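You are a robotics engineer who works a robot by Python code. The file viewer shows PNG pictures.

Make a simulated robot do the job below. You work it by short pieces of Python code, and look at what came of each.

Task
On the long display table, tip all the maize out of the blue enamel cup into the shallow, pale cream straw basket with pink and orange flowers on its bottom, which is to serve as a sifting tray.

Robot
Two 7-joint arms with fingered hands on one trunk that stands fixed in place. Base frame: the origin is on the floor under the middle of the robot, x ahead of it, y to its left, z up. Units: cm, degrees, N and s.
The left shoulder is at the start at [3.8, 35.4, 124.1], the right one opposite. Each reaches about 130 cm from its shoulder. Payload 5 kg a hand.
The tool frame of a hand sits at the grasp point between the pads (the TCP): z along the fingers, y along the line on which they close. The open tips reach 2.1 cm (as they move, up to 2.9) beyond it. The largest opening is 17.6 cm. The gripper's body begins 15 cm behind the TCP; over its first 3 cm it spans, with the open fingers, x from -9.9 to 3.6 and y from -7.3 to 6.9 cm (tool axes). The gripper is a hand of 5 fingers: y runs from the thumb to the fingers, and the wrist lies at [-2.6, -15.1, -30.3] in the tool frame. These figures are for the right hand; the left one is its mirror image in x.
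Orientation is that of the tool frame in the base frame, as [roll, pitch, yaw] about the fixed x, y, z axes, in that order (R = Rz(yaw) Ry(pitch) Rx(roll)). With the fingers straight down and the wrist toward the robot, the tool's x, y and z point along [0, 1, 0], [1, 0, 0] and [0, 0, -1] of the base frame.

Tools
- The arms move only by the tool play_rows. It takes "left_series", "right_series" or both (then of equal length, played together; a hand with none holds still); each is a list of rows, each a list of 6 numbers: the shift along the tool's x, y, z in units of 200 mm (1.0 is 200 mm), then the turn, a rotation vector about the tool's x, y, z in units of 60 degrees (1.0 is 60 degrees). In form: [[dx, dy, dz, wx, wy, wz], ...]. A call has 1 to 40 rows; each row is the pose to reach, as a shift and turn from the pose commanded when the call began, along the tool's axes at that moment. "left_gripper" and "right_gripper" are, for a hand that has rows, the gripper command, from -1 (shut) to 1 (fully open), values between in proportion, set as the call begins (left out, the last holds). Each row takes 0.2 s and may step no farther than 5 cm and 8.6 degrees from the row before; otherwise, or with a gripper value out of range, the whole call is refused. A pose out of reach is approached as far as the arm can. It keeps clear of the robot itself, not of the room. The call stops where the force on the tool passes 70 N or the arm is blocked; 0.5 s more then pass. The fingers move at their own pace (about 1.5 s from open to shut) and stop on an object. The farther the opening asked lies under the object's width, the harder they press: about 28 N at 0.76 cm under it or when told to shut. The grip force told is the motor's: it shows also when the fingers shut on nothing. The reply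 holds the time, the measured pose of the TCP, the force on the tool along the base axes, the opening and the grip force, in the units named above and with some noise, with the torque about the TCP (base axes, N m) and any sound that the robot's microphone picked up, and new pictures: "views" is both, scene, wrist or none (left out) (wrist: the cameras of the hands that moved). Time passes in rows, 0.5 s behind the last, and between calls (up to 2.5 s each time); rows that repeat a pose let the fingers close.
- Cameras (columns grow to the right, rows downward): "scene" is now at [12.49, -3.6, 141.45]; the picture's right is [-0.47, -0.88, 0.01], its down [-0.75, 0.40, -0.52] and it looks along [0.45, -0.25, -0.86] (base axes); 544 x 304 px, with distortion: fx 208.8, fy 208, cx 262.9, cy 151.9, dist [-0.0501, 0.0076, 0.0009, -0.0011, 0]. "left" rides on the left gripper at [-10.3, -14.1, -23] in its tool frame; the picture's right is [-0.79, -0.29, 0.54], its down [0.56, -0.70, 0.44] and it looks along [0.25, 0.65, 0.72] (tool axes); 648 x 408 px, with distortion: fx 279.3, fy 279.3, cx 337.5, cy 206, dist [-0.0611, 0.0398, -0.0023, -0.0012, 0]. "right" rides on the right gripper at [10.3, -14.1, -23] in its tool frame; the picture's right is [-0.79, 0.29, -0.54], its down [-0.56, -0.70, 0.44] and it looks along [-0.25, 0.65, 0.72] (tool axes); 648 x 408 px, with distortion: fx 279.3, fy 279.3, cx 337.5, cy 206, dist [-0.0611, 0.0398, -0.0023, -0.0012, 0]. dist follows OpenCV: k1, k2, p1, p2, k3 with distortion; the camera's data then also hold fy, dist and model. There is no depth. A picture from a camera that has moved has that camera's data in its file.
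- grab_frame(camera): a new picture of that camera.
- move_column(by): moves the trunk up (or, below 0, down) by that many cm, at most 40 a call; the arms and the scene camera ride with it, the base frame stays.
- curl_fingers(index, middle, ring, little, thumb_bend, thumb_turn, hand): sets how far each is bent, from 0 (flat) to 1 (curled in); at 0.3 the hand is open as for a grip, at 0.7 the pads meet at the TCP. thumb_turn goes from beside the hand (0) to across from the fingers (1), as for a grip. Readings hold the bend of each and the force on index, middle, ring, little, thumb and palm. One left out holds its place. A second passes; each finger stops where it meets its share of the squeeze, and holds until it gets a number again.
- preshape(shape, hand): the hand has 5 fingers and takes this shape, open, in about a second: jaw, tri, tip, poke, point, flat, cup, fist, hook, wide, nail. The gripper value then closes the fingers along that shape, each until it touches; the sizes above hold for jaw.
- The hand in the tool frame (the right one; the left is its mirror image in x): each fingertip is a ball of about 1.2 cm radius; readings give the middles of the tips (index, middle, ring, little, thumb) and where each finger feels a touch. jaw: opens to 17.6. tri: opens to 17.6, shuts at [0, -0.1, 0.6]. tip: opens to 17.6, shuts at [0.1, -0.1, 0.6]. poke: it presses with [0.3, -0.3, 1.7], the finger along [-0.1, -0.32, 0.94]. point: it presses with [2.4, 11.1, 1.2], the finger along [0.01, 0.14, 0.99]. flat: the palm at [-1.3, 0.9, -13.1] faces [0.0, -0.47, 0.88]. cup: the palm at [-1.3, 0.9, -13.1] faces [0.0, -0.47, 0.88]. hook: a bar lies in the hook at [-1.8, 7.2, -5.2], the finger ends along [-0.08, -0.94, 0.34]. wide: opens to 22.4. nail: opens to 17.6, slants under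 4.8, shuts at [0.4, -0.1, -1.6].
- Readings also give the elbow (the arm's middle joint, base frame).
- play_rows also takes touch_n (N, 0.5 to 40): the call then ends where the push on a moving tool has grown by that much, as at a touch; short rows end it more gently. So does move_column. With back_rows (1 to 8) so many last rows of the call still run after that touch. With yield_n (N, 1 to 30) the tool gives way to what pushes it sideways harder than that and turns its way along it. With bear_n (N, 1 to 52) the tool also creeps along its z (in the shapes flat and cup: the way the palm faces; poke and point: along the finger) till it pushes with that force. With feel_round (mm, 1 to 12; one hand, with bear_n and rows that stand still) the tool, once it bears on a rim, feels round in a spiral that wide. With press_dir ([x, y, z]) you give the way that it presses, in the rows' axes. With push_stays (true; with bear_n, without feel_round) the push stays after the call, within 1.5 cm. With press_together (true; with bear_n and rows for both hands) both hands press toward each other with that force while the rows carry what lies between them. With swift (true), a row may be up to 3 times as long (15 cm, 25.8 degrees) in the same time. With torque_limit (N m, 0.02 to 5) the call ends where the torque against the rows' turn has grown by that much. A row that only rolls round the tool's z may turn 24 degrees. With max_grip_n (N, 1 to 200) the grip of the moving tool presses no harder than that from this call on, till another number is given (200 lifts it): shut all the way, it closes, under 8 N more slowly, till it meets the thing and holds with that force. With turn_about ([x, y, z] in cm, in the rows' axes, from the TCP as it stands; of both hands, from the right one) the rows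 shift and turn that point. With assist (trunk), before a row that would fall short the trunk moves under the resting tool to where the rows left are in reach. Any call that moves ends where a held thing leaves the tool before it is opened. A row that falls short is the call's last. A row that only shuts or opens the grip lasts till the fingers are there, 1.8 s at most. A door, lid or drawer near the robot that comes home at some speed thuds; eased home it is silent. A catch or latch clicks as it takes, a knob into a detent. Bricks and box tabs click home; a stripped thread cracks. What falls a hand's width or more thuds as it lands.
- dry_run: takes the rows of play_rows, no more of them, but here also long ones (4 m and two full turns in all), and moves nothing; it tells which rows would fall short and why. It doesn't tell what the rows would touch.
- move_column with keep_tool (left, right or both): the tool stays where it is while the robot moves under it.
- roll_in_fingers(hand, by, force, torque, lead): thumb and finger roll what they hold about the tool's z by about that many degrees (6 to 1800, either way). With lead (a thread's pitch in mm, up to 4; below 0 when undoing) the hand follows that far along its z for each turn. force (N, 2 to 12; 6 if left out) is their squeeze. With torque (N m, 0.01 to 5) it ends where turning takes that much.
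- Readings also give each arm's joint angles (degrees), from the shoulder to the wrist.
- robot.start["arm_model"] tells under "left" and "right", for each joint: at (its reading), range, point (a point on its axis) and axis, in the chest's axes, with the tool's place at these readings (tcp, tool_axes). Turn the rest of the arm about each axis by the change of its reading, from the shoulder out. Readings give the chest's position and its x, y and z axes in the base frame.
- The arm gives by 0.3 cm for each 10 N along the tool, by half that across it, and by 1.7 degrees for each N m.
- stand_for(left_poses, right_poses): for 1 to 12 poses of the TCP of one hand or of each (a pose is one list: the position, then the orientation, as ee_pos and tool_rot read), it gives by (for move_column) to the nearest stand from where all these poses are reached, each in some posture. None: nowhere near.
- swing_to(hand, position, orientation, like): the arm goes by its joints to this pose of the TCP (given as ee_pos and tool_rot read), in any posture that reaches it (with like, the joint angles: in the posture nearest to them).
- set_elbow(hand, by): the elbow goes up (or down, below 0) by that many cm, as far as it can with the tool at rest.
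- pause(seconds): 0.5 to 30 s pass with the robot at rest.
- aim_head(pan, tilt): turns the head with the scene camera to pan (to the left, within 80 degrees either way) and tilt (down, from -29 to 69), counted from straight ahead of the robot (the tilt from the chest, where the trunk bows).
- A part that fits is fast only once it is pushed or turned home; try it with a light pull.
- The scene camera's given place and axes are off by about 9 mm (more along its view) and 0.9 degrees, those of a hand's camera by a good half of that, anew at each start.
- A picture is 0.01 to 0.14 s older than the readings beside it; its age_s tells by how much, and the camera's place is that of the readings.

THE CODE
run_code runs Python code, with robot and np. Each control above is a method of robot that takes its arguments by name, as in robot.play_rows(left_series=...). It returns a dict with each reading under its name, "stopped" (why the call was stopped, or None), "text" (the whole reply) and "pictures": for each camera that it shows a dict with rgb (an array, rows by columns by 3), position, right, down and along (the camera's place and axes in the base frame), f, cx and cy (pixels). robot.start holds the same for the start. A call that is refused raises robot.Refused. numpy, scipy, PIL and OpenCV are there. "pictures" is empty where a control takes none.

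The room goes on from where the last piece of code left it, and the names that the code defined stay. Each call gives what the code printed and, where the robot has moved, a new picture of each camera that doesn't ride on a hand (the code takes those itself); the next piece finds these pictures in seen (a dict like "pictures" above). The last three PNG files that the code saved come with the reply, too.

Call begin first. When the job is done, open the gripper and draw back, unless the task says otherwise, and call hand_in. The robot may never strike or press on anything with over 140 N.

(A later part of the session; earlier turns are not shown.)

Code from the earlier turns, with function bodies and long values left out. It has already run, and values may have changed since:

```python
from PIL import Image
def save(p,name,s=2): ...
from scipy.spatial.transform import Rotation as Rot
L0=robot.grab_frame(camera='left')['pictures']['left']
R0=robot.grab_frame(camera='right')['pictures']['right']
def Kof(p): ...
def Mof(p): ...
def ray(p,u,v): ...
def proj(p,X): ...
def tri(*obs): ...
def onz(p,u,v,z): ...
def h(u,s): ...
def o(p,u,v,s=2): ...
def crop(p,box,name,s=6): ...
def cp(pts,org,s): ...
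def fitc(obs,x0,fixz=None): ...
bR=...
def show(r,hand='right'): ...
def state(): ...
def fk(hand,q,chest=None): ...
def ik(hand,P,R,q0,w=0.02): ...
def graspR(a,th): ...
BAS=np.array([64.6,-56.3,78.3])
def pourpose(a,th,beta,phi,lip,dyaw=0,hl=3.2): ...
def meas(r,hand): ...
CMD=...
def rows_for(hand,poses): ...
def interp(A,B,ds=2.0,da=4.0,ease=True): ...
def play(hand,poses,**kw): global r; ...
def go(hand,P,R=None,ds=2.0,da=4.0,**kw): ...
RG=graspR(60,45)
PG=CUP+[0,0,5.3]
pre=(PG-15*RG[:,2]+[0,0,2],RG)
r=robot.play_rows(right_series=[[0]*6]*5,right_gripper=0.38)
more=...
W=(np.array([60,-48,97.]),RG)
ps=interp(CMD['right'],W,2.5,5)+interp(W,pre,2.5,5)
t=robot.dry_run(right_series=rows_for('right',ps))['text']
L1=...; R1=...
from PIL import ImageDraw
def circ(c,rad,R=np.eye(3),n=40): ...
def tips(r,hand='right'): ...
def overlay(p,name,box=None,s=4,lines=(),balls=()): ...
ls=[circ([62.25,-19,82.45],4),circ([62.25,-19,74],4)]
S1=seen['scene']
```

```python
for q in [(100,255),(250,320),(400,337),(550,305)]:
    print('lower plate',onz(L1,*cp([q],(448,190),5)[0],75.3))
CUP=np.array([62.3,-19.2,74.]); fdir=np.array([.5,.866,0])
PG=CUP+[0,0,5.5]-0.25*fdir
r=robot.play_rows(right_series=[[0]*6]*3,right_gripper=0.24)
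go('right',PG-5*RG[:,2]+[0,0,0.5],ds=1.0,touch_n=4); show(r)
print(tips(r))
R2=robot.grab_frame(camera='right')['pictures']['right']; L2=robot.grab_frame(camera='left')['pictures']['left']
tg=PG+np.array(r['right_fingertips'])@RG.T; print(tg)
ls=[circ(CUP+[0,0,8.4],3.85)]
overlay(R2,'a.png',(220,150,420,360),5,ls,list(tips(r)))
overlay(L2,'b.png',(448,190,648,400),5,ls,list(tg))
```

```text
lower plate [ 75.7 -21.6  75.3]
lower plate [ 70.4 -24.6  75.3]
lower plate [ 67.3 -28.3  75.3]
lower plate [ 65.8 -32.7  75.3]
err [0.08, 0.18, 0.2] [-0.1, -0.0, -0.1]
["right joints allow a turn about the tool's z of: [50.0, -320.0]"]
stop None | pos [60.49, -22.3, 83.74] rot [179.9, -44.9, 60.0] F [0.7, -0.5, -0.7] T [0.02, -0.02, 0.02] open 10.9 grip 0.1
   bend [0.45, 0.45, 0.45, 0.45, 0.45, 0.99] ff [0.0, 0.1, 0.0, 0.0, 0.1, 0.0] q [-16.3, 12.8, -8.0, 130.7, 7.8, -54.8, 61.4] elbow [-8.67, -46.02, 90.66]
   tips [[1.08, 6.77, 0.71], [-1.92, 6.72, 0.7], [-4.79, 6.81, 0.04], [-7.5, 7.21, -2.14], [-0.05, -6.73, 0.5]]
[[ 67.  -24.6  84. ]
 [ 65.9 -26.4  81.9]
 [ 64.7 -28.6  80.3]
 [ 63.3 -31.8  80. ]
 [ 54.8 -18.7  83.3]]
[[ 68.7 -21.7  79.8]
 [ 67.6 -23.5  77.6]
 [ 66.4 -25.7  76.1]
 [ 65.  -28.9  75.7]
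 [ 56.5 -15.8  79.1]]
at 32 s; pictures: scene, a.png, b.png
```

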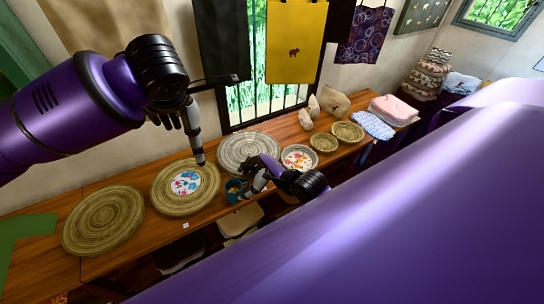

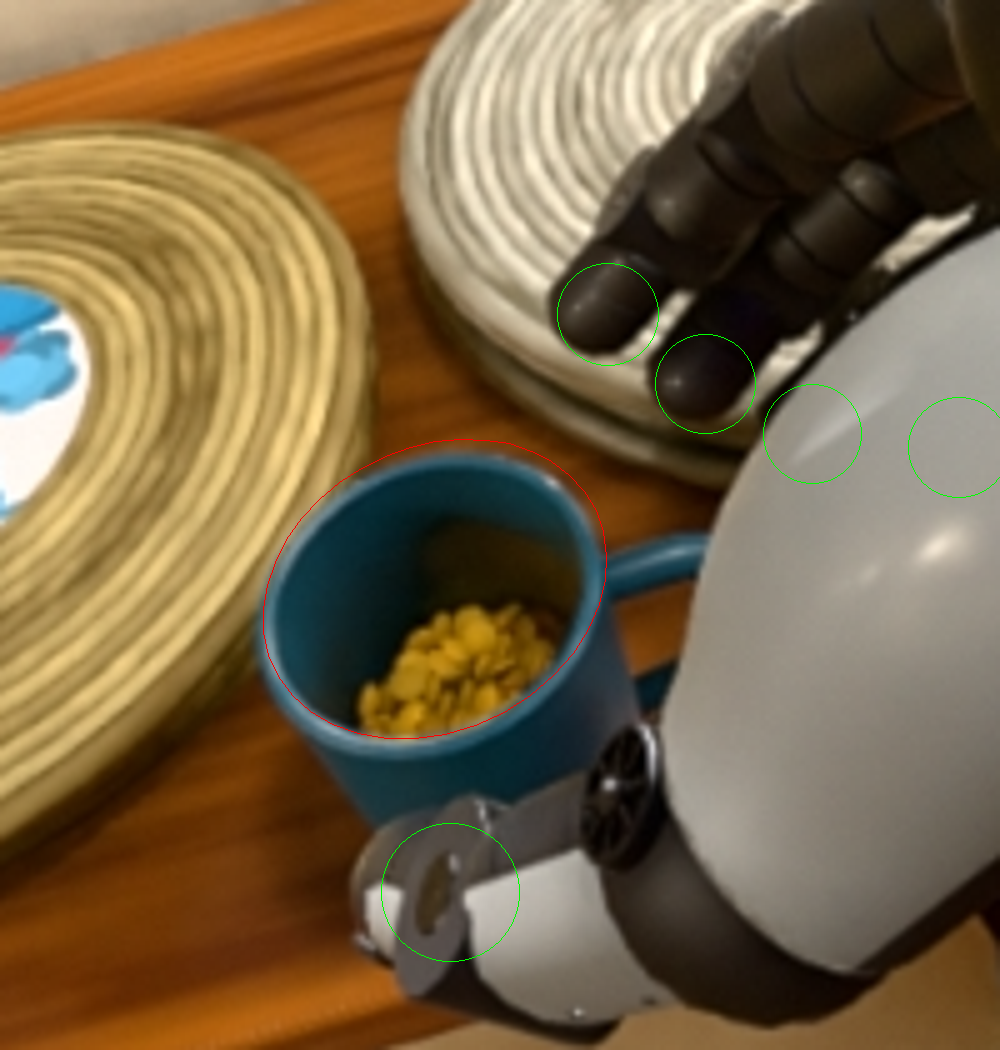

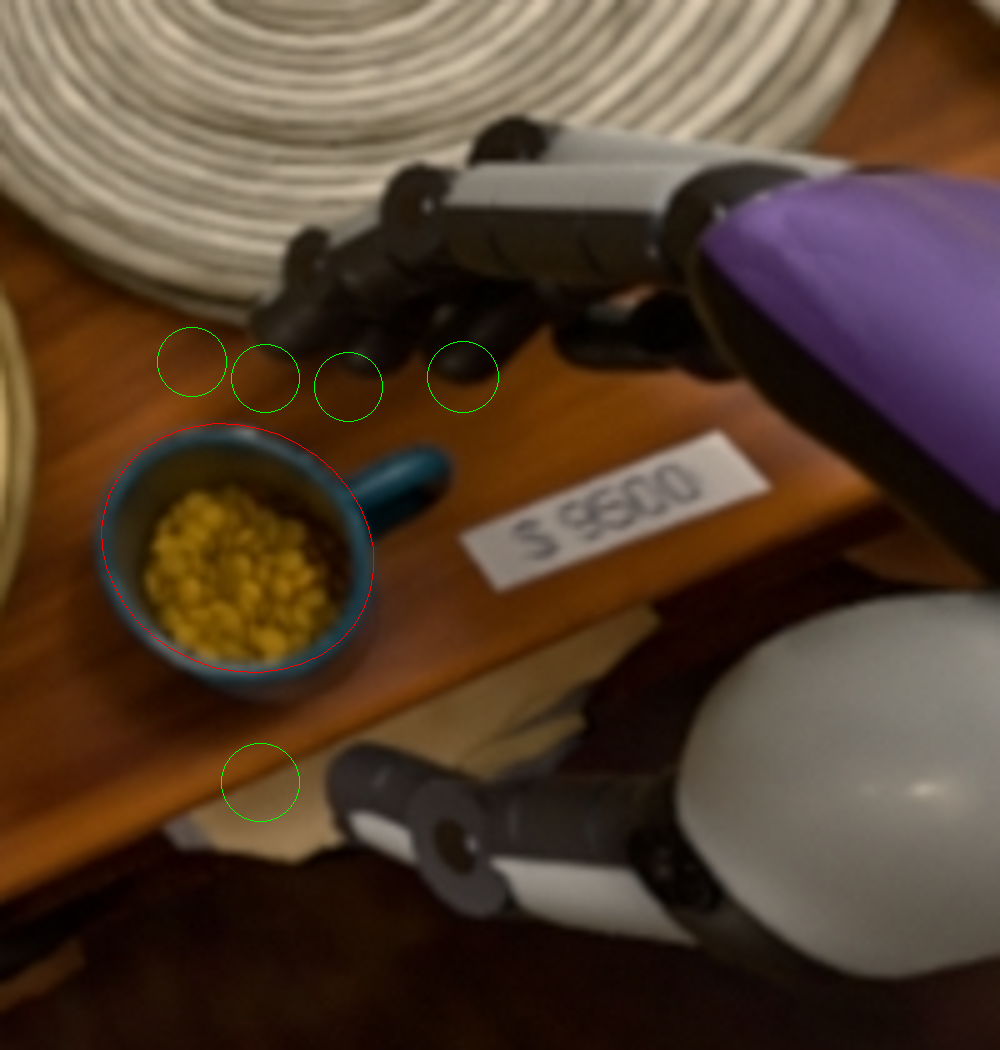

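```python
CUP=np.array([62.1,-19.2,74.])
PG=CUP+[0,0,5.6]-0.25*fdir
go('right',PG,ds=0.6,touch_n=3); show(r)
print(tips(r))
R3=robot.grab_frame(camera='right')['pictures']['right']; L3=robot.grab_frame(camera='left')['pictures']['left']
ls=[circ(CUP+[0,0,8.4],3.85)]
overlay(R3,'a.png',(220,150,420,360),5,ls,list(tips(r)))
overlay(L3,'b.png',(448,190,648,400),5,ls,list(tips(r)))
```

```text
err [-0.05, 0.08, 0.24] [-0.1, 0.1, -0.1]
["right joints allow a turn about the tool's z of: [50.0, -320.0]"]
stop None | pos [61.92, -19.34, 79.84] rot [-180.0, -44.9, 59.9] F [0.9, 0.1, -0.3] T [0.03, -0.03, 0.02] open 10.9 grip 0.1
   bend [0.45, 0.45, 0.45, 0.45, 0.45, 0.99] ff [0.1, 0.0, 0.1, 0.1, 0.0, 0.0] q [-14.5, 12.6, -12.6, 125.1, 3.0, -50.6, 65.2] elbow [-7.4, -45.75, 89.93]
   tips [[1.08, 6.77, 0.71], [-1.92, 6.72, 0.7], [-4.79, 6.81, 0.04], [-7.5, 7.21, -2.14], [-0.05, -6.73, 0.5]]
[[ 68.4 -21.6  80.1]
 [ 67.3 -23.5  78. ]
 [ 66.1 -25.7  76.4]
 [ 64.7 -28.9  76.1]
 [ 56.3 -15.7  79.5]]
at 35 s; pictures: scene, a.png, b.png
```

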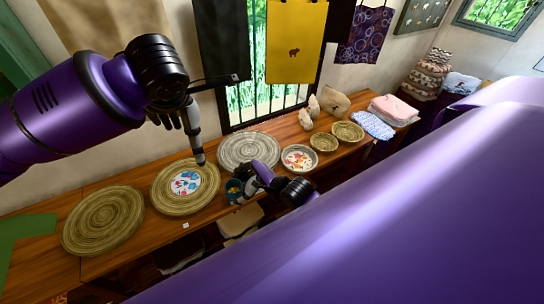

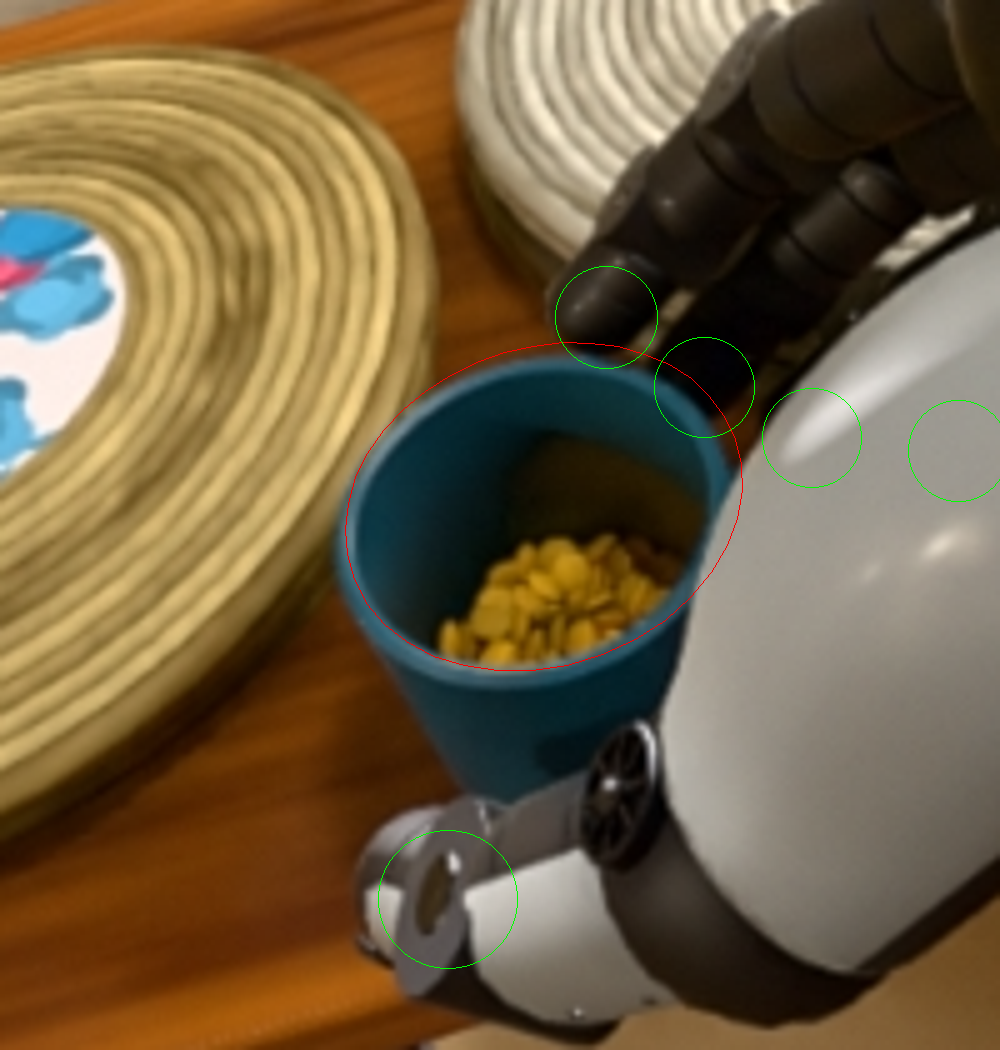

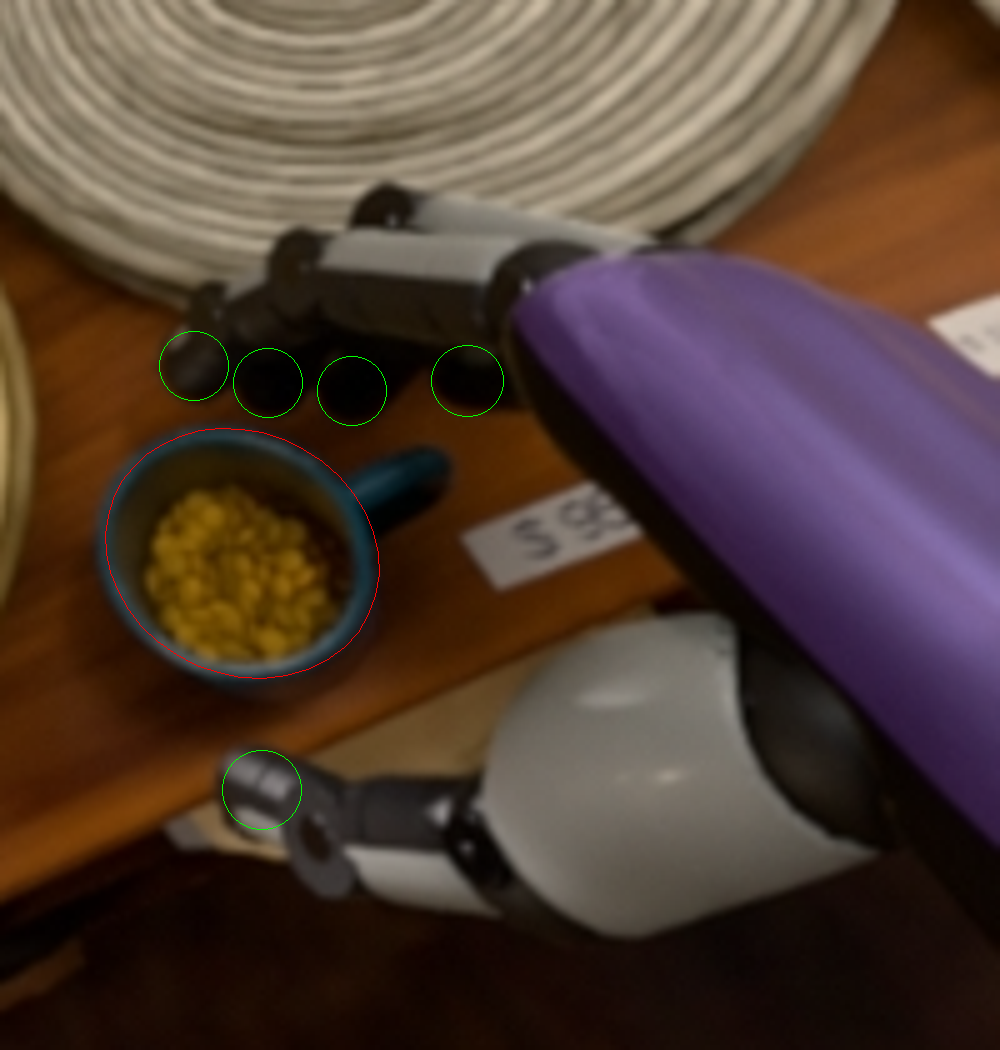

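```python
PG=PG+[-0.1,0.3,-0.1]
go('right',PG,ds=0.3)
F0=robot.pause(seconds=1.0); show(F0)
r=robot.curl_fingers(hand='right',index=0.50,middle=0.50,thumb_bend=0.50); show(r)
r=robot.curl_fingers(hand='right',index=0.68,middle=0.68,thumb_bend=0.68); show(r)
r=robot.pause(seconds=1.0); show(r); print(r['text'])
R4=robot.grab_frame(camera='right')['pictures']['right']; L4=robot.grab_frame(camera='left')['pictures']['left']
overlay(R4,'a.png',(220,150,420,360),5,ls,list(tips(r)))
overlay(L4,'b.png',(448,190,648,400),5,ls,list(tips(r)))
```

```text
err [0.1, 0.1, 0.1] [-0.1, -0.0, -0.1]
["right joints allow a turn about the tool's z of: [50.0, -320.0]"]
stop None | pos [61.98, -19.03, 79.62] rot [179.9, -44.9, 60.0] F [0.0, 0.4, -0.6] T [-0.02, -0.01, 0.0] open 10.9 grip 0.1
   bend [0.45, 0.45, 0.45, 0.45, 0.45, 0.99] ff [0.0, 0.1, 0.0, 0.0, 0.0, 0.1] q [-14.6, 12.2, -12.9, 125.0, 2.5, -50.5, 65.2] elbow [-7.27, -45.03, 90.27]
   tips [[1.08, 6.77, 0.71], [-1.92, 6.72, 0.7], [-4.79, 6.81, 0.04], [-7.5, 7.21, -2.14], [-0.05, -6.73, 0.5]]
stop None | pos [61.98, -19.03, 79.61] rot [179.9, -44.9, 60.0] F [-0.3, 0.2, -0.3] T [0.01, -0.01, 0.01] open 10.05 grip 0.1
   bend [0.5, 0.5, 0.45, 0.45, 0.49, 0.99] ff [0.0, 0.0, 0.1, 0.1, 0.1, 0.0] q [-14.6, 12.2, -12.9, 125.0, 2.5, -50.5, 65.2] elbow [-7.27, -45.03, 90.27]
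   tips [[1.12, 5.64, 0.64], [-1.8, 5.67, 0.66], [-4.79, 6.81, 0.04], [-7.5, 7.21, -2.14], [0.07, -5.76, 0.49]]
stop None | pos [61.84, -18.96, 79.84] rot [179.8, -44.8, 60.0] F [-1.6, 1.1, 3.4] T [-0.07, 0.15, -0.08] open 8.31 grip 18.0
   bend [0.47, 0.47, 0.45, 0.45, 0.63, 1.0] ff [9.1, 9.2, 0.0, 0.0, 18.6, 0.0] q [-14.5, 12.1, -12.9, 125.2, 2.4, -50.8, 65.2] elbow [-7.57, -45.04, 90.2]
   tips [[1.58, 5.97, 1.11], [-2.19, 5.8, 1.4], [-4.79, 6.81, 0.04], [-7.5, 7.21, -2.14], [0.2, -3.76, 0.8]]
stop None | pos [61.85, -18.96, 79.85] rot [180.0, -44.8, 59.8] F [-2.0, 0.2, 4.2] T [-0.08, 0.13, -0.06] open 8.31 grip 18.9
   bend [0.47, 0.47, 0.45, 0.45, 0.63, 1.0] ff [9.0, 9.7, 0.1, 0.0, 18.9, 0.1] q [-14.5, 12.1, -12.9, 125.2, 2.4, -51.0, 65.3] elbow [-7.5, -44.93, 90.03]
   tips [[1.58, 5.92, 1.14], [-2.06, 5.9, 1.37], [-4.79, 6.81, 0.04], [-7.5, 7.21, -2.14], [0.08, -3.78, 0.88]]
clock: 40.0
left_ee_pos: [65.71, -8.41, 110.56]
left_tool_rot: [180.0, 0.0, 90.1]
left_force: [-0.5, 0.2, -0.4]
left_mean force: [-0.01, 0.0, 0.08]
left_ft_torque: [0.01, 0.01, -0.02]
left_opening: 17.58
left_finger_force: 0.1
left_shape: jaw
left_bend: [0.3, 0.3, 0.3, 0.3, 0.3, 0.97]
left_finger forces: [0.0, 0.0, 0.0, 0.0, 0.0, 0.1]
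left_fingertips: [[-1.1, 9.98, 0.59], [1.9, 10.04, 0.69], [4.77, 10.07, -0.02], [7.48, 9.81, -3.19], [-0.02, -10.09, 0.42]]
left_joint angles: [78.8, 7.4, -74.2, 108.6, 42.8, -108.6, 85.8]
left_elbow: [51.5, 38.55, 128.56]
right_ee_pos: [61.85, -18.96, 79.85]
right_tool_rot: [180.0, -44.8, 59.8]
right_force: [-2.0, 0.2, 4.2]
right_mean force: [-1.75, 0.56, 3.62]
right_ft_torque: [-0.08, 0.13, -0.06]
right_opening: 8.31
right_finger_force: 18.9
right_shape: fingers
right_bend: [0.47, 0.47, 0.45, 0.45, 0.63, 1.0]
right_finger forces: [9.0, 9.7, 0.1, 0.0, 18.9, 0.1]
right_fingertips: [[1.58, 5.92, 1.14], [-2.06, 5.9, 1.37], [-4.79, 6.81, 0.04], [-7.5, 7.21, -2.14], [0.08, -3.78, 0.88]]
right_touch: [[1.56, 5.01, 1.05], [-1.91, 4.98, 1.6], -, -, [0.26, -2.72, 0.88]]
right_joint angles: [-14.5, 12.1, -12.9, 125.2, 2.4, -51.0, 65.3]
right_elbow: [-7.5, -44.93, 90.03]
trunk travel left (down, up): [-54.0, 26.1]
chest position: [2.43, -0.01, 138.14]
chest axes: [[0.9994, 0.0, -0.0334], [0.0, 1.0, 0.0], [0.0334, 0.0, 0.9994]]
head pan, tilt: [-30.0, 45.0]
at 40 s; pictures: scene, a.png, b.png
```

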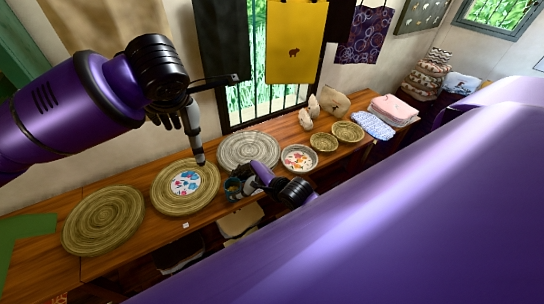

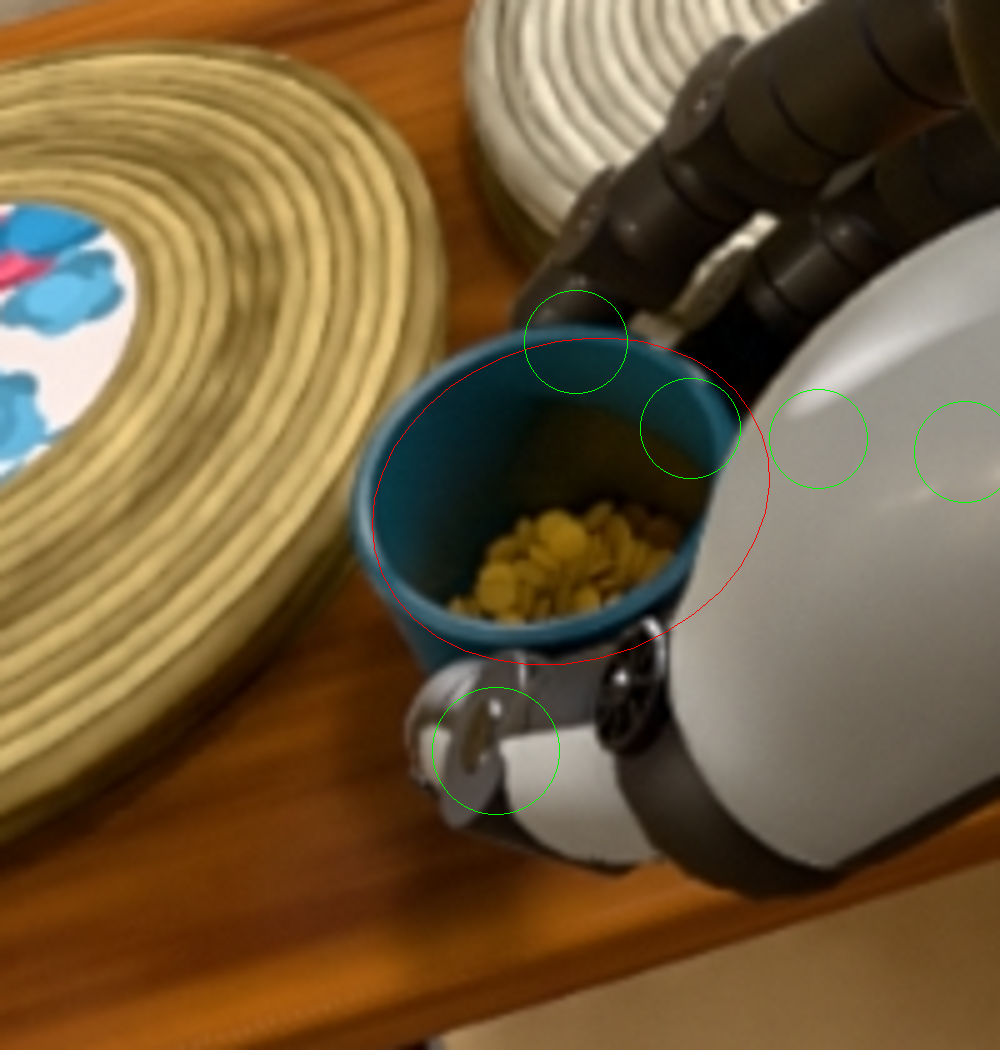

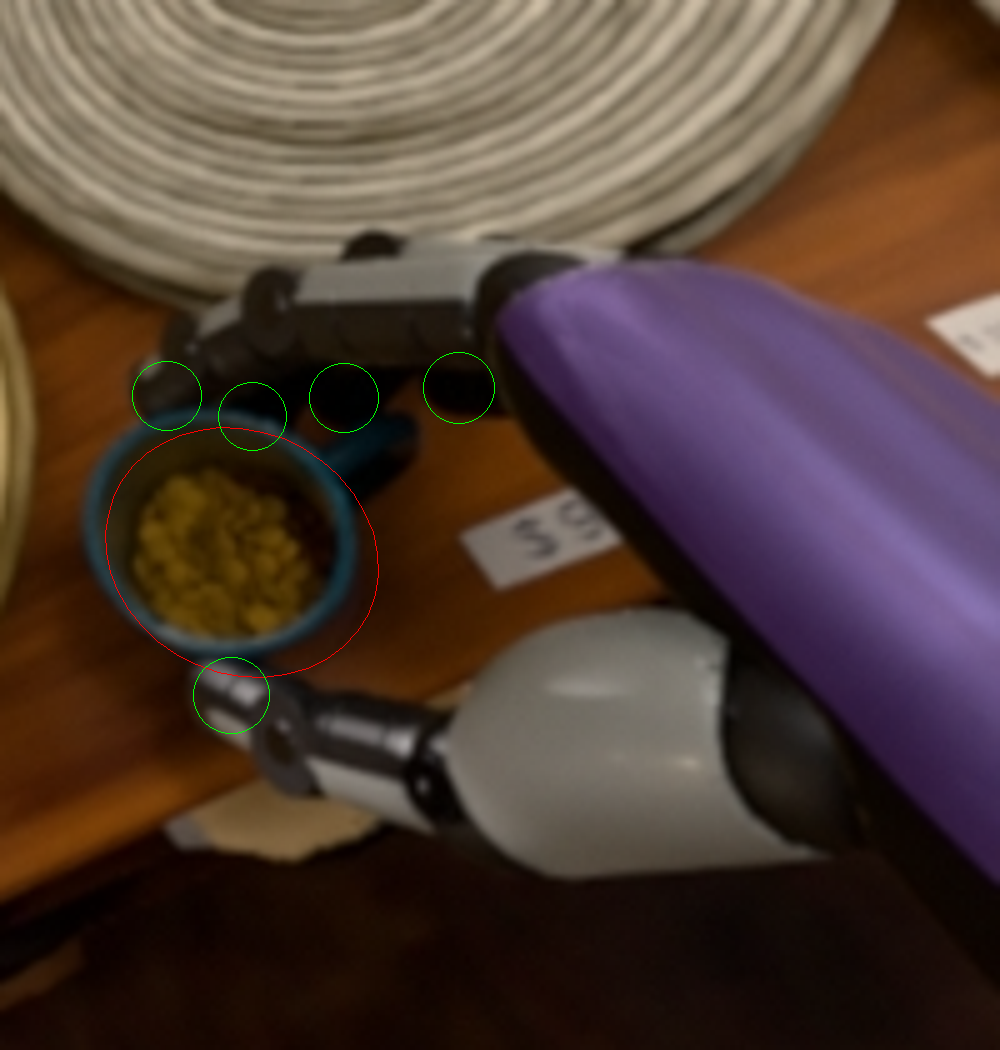

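```python
go('right',PG+[0,0,3],ds=0.5); r=robot.pause(seconds=1.5); show(r); print(r['right_mean force'],r['right_touch'])
go('right',PG+[0,0,11],ds=1.0); r=robot.pause(seconds=1.5); show(r); print(r['right_mean force'],r['right_touch'])
R5=robot.grab_frame(camera='right')['pictures']['right']; L5=robot.grab_frame(camera='left')['pictures']['left']; S5=robot.grab_frame(camera='scene')['pictures']['scene']
r5=r
overlay(R5,'a.png',(220,150,420,360),5,[],list(tips(r)))
overlay(L5,'b.png',(448,198,648,408),5,[],list(tips(r)))
overlay(S5,'c.png',(200,120,350,220),8,[],[])
```

```text
err [-0.02, 0.16, 0.09] [-0.1, 0.1, -0.2]
["right joints allow a turn about the tool's z of: [50.0, -320.0]"]
stop None | pos [61.87, -18.96, 82.58] rot [-180.0, -44.9, 59.8] F [-0.4, -0.4, -2.1] T [0.04, 0.01, 0.03] open 8.31 grip 17.9
   bend [0.47, 0.46, 0.45, 0.45, 0.63, 1.0] ff [8.7, 9.7, 0.0, 0.0, 18.0, 0.0] q [-13.6, 12.6, -12.9, 128.1, 2.8, -54.6, 65.7] elbow [-6.47, -45.23, 90.05]
   tips [[1.58, 5.92, 1.14], [-2.13, 5.99, 1.55], [-4.79, 6.81, 0.04], [-7.5, 7.21, -2.14], [-0.2, -3.72, 0.69]]
[0.09, 0.02, -1.79] [[1.46, 5.01, 1.03], [-2.07, 4.97, 1.69], None, None, [-0.04, -2.73, 0.79]]
err [-0.15, 0.14, 0.25] [-0.2, 0.2, -0.1]
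["right joints allow a turn about the tool's z of: [60.0, -330.0]"]
stop None | pos [61.73, -18.97, 90.71] rot [180.0, -44.9, 59.9] F [0.2, 0.7, -2.1] T [-0.02, 0.02, -0.01] open 8.31 grip 18.0
   bend [0.47, 0.46, 0.45, 0.45, 0.63, 1.0] ff [8.7, 9.7, 0.1, 0.1, 18.1, 0.0] q [-9.5, 12.6, -12.5, 135.8, 4.2, -66.1, 66.1] elbow [-2.95, -45.52, 89.6]
   tips [[1.58, 5.92, 1.14], [-2.13, 5.99, 1.55], [-4.79, 6.81, 0.04], [-7.5, 7.21, -2.14], [-0.2, -3.72, 0.69]]
[0.03, 0.0, -1.7] [[1.49, 5.1, 0.96], [-1.99, 5.02, 1.66], None, None, [-0.17, -2.74, 0.79]]
at 48 s; pictures: scene, a.png, b.png, c.png
```

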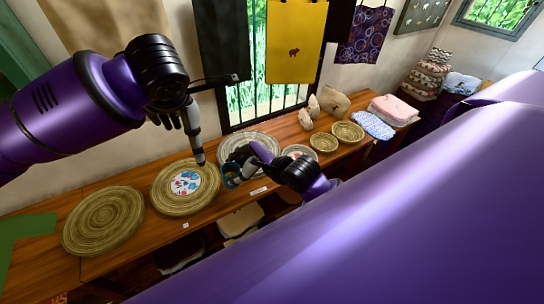

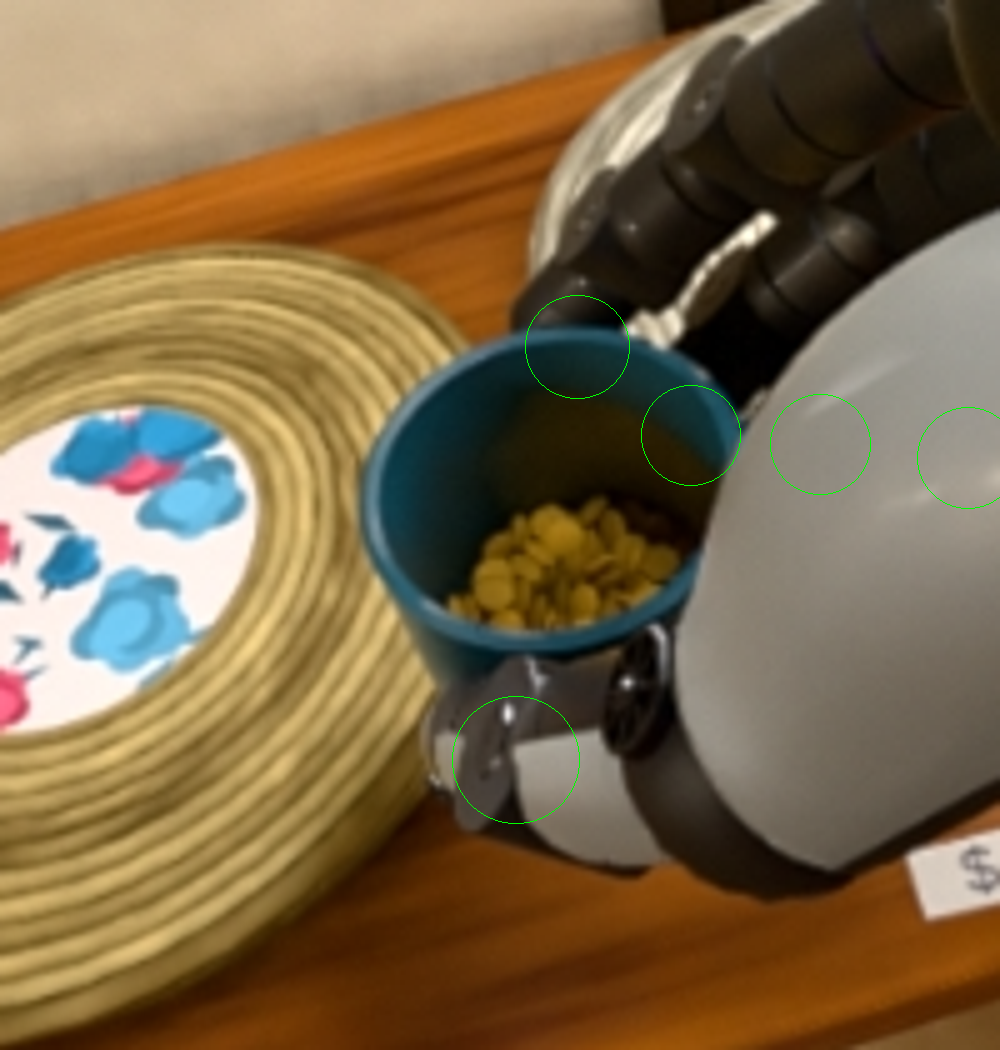

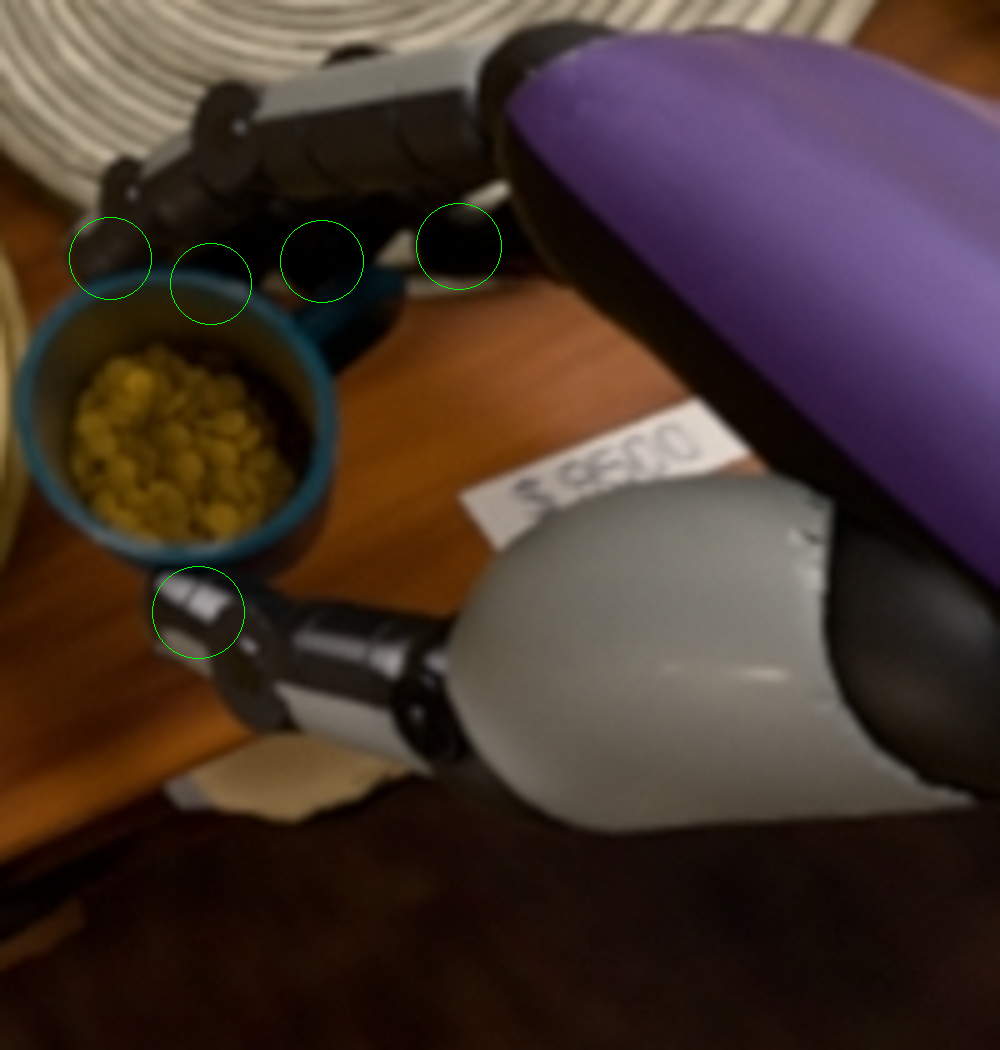

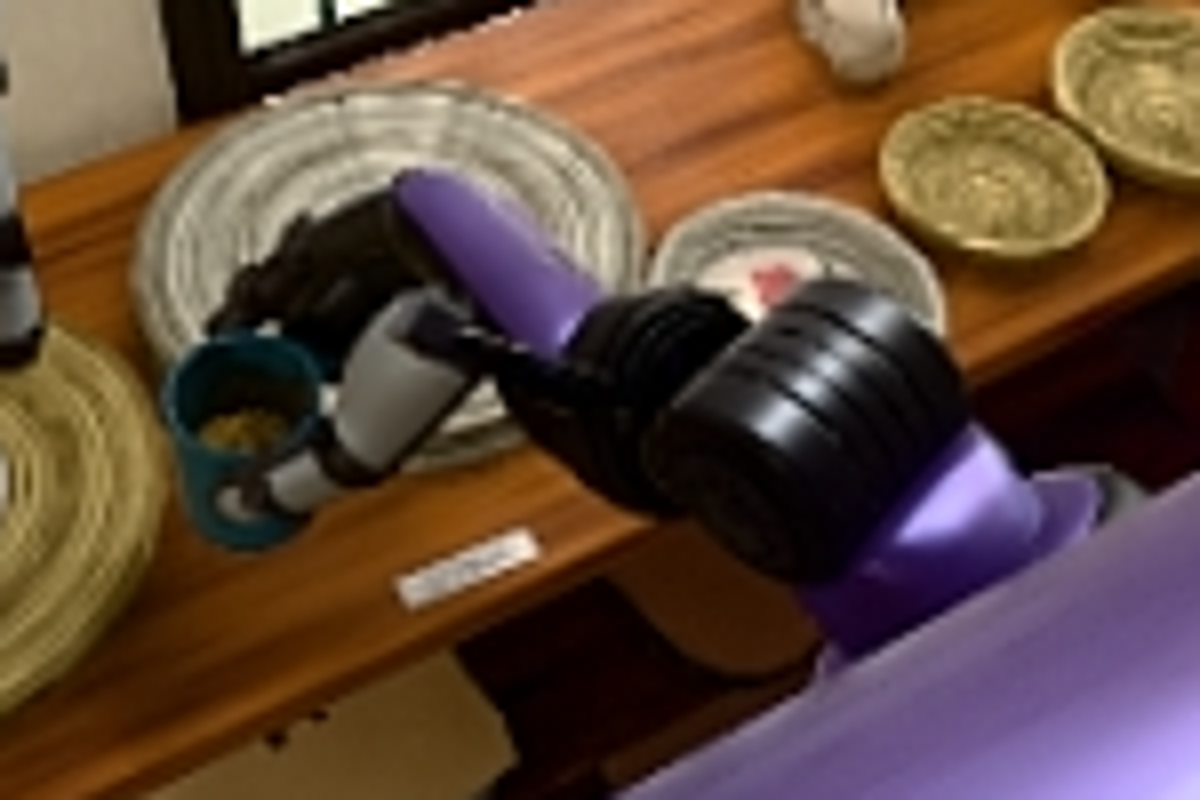

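```python
pR=cp([(362,495),(390,415),(470,352),(570,326),(660,345),(720,395),(680,600),(600,642),(520,655),(440,625),(385,570)],(220,150),5)
pL=cp([(17,405),(40,335),(100,283),(165,268),(240,285),(305,340),(338,420),(320,500),(260,555),(180,565),(100,540),(40,480)],(448,198),5)
c,s=fitc([(R5,pR),(L5,pL)],[62,-19,93,4]); print(c.tolist(),s)
P5,Rr5=meas(r5,'right')
print('rim centre rel TCP (base)',(c[:3]-P5).tolist())
RIM_T=Rr5.T@(c[:3]-P5); print(RIM_T.tolist())
print('yellow bag corner',tri(o(R0,762,127),o(R1,826,12)), 'dark bag', tri(o(L0,729,104),o(R1,498,33)),'tan bag',tri(o(L0,692,281),o(R1,348,117)))
go('right',[62,-50,92.],ds=2.0); show(r)
R6=robot.grab_frame(camera='right')['pictures']['right']; save(R6,'right.png')
```

```text
[62.67, -19.06, 93.12, 3.88] 0.11
rim centre rel TCP (base) [0.9400000000000048, -0.08999999999999986, 2.410000000000011]
[1.979922207944857, 0.8583783016798779, -1.4292986887603278]
yellow bag corner (array([ 95.1, -53.4, 105.1]), [0.1, 0.1]) dark bag (array([ 99.6, -25.2, 108.9]), [0.0, 0.0]) tan bag (array([ 84.1, -14.9, 108.3]), [0.03, 0.03])
err [-0.08, 0.02, 0.25] [-0.1, -0.2, -0.3]
["right joints allow a turn about the tool's z of: [120.0, -20.0]"]
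stop None | pos [61.92, -49.98, 92.25] rot [179.6, -45.0, 60.0] F [0.3, -0.1, -0.5] T [0.03, 0.06, 0.04] open 8.31 grip 18.0
   bend [0.47, 0.46, 0.45, 0.45, 0.63, 1.0] ff [8.7, 9.5, 0.0, 0.0, 17.9, 0.1] q [-21.5, 38.1, 19.5, 126.4, 47.6, -50.5, 54.4] elbow [-9.24, -67.11, 101.55]
   tips [[1.58, 5.92, 1.14], [-2.13, 5.99, 1.55], [-4.79, 6.81, 0.04], [-7.5, 7.21, -2.14], [-0.28, -3.75, 0.76]]
at 53 s; pictures: scene, right.png
```

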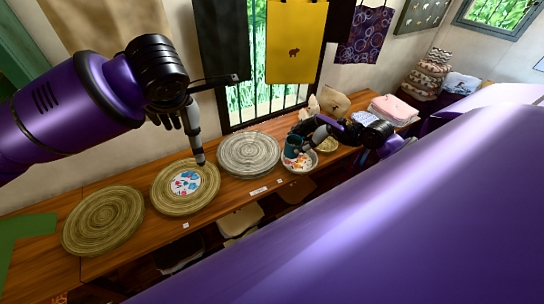

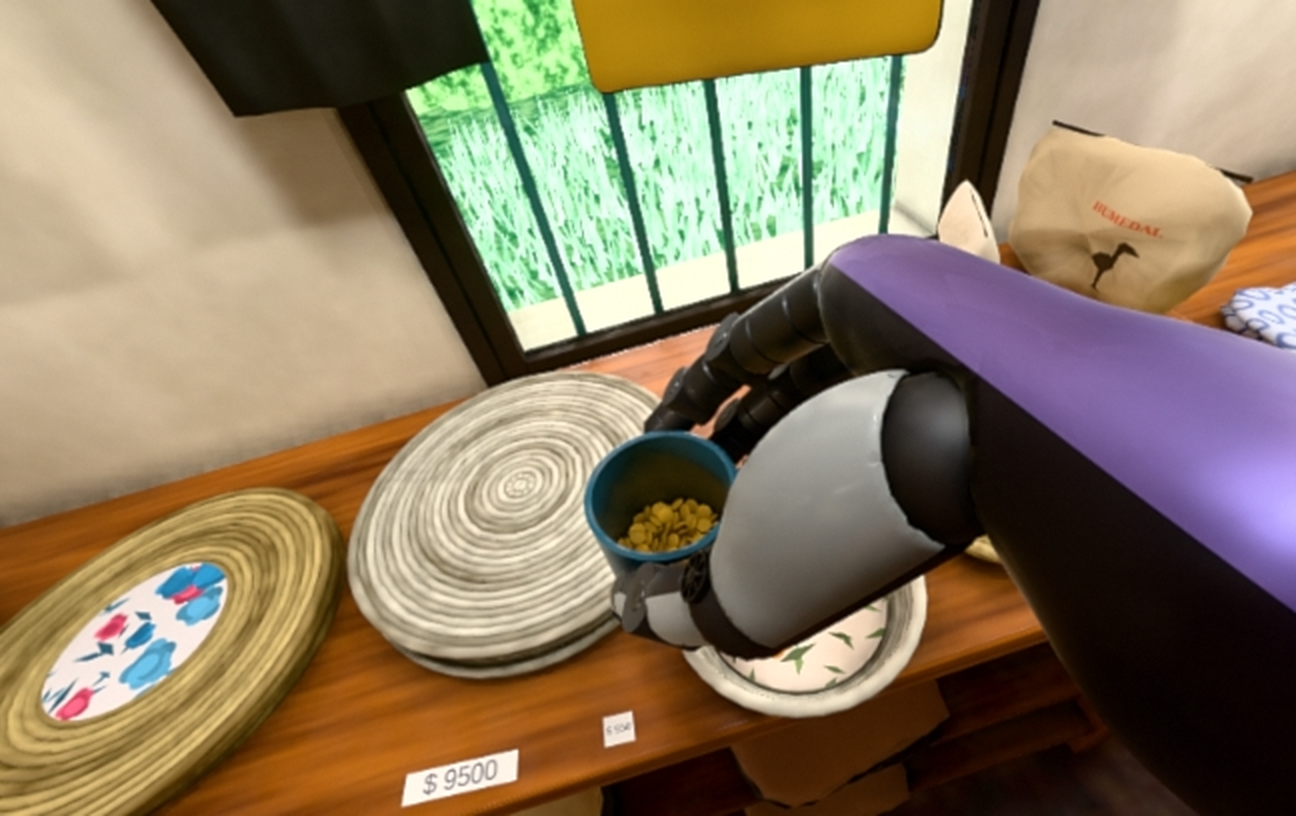

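```python
PL0,RL0=CMD['left']; LEFT0=(PL0.copy(),RL0.copy())
RL1=Rot.from_euler('z',-70,degrees=True).as_matrix()@RL0
A1=(PL0+[-4,0,0],RL0); A2=(np.array([62.5,-28,104.]),RL1)
ps=interp(CMD['left'],A1,2,4)+interp(A1,A2,2.5,4.5)
box=np.array([[x,y,z] for x in(-4.2,10.1) for y in(-11.6,12.7) for z in(-22,1.9)])
print('max x',max((P+box@R.T)[:,0].max() for P,R in ps))
t=robot.dry_run(left_series=rows_for('left',ps))['text']; print(len(ps),t)
if 'fall short' not in t:
    play('left',ps); show(r,'left'); show(r)
    L7=robot.grab_frame(camera='left')['pictures']['left']; save(L7,'left.png')
```

```text
max x 78.39641524814036
27 every row is in reach
left fingertips at the last pose, as now bent (base frame): [[64.8, -37.7, 103.6], [67.6, -36.7, 103.5], [70.4, -35.8, 104.2], [72.8, -34.6, 107.4], [58.9, -18.5, 103.8]]
err [-0.01, 0.04, 0.14] [0.1, -0.3, 0.3]
["left joints allow a turn about the tool's z of: [80.0, -100.0]"]
stop None | pos [62.49, -27.96, 104.14] rot [180.0, -0.3, 20.3] F [0.3, -0.2, 0.1] T [-0.01, 0.0, 0.0] open 17.58 grip 0.2
   bend [0.3, 0.3, 0.3, 0.3, 0.3, 0.97] ff [0.1, 0.1, 0.1, 0.0, 0.0, 0.0] q [85.1, 1.5, -86.5, 89.8, 70.1, -58.3, 21.6] elbow [52.16, 33.03, 133.06]
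   tips [[-1.1, 9.98, 0.59], [1.9, 10.04, 0.69], [4.77, 10.07, -0.02], [7.48, 9.81, -3.19], [-0.02, -10.09, 0.42]]
stop None | pos [61.94, -49.95, 92.22] rot [179.6, -45.0, 60.0] F [0.0, -0.3, -1.5] T [0.04, 0.05, 0.02] open 8.31 grip 17.3
   bend [0.47, 0.46, 0.45, 0.45, 0.63, 1.0] ff [8.7, 9.4, 0.0, 0.0, 18.0, 0.1] q [-21.6, 38.4, 19.3, 126.5, 47.5, -50.3, 54.7] elbow [-9.31, -67.44, 101.74]
   tips [[1.58, 5.92, 1.14], [-2.13, 5.99, 1.55], [-4.79, 6.81, 0.04], [-7.56, 7.06, -2.13], [-0.28, -3.75, 0.76]]
at 59 s; pictures: scene, left.png
```

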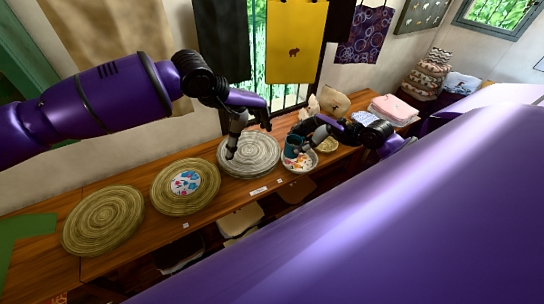

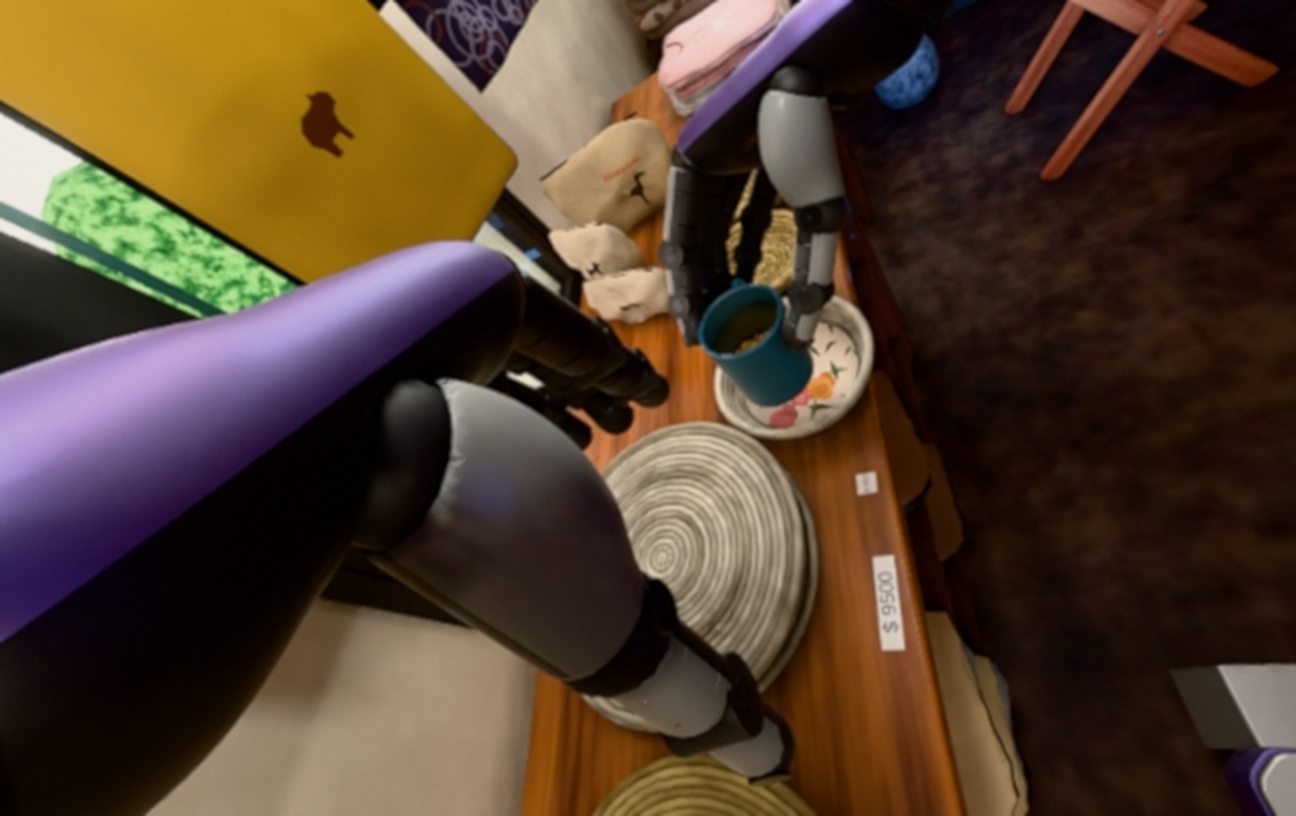

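```python
b6=[(h(u,2),h(v,2)) for u,v in [(684,655),(725,697),(800,716),(870,697),(915,650),(927,600)]]
b7=[(h(u,2),h(v,2)) for u,v in [(714,385),(730,420),(780,439),(830,427),(865,390),(874,345),(860,310),(835,294)]]
c,s=fitc([(R0,bR),(R6,b6),(L7,b7)],[64,-56,78,9]); print(c.tolist(),s)
c2,s=fitc([(R0,bR),(R6,b6)],[64,-56,78,9]); print(c2.tolist(),s)
BAS=c[:3].copy(); BR=c[3]
U_T=RG.T@np.array([0,0,1.]); 
def cuplines(P,R):
    Rc=R@RG.T; cc=P+R@RIM_T
    return [circ(cc,3.88,Rc),circ(cc-Rc[:,2]*8.3,3.7,Rc)]
P,R=meas(r,'right')
overlay(L7,'a.png',(320,100,460,240),7,cuplines(P,R)+[circ(BAS,BR)],tips(r))
overlay(R6,'b.png',(280,190,480,380),5,cuplines(P,R)+[circ(BAS,BR)],[])
```

```text
[65.12, -56.57, 77.06, 9.65] 0.32
[66.2, -56.89, 75.48, 9.95] 0.24
at 59 s; pictures: a.png, b.png
```

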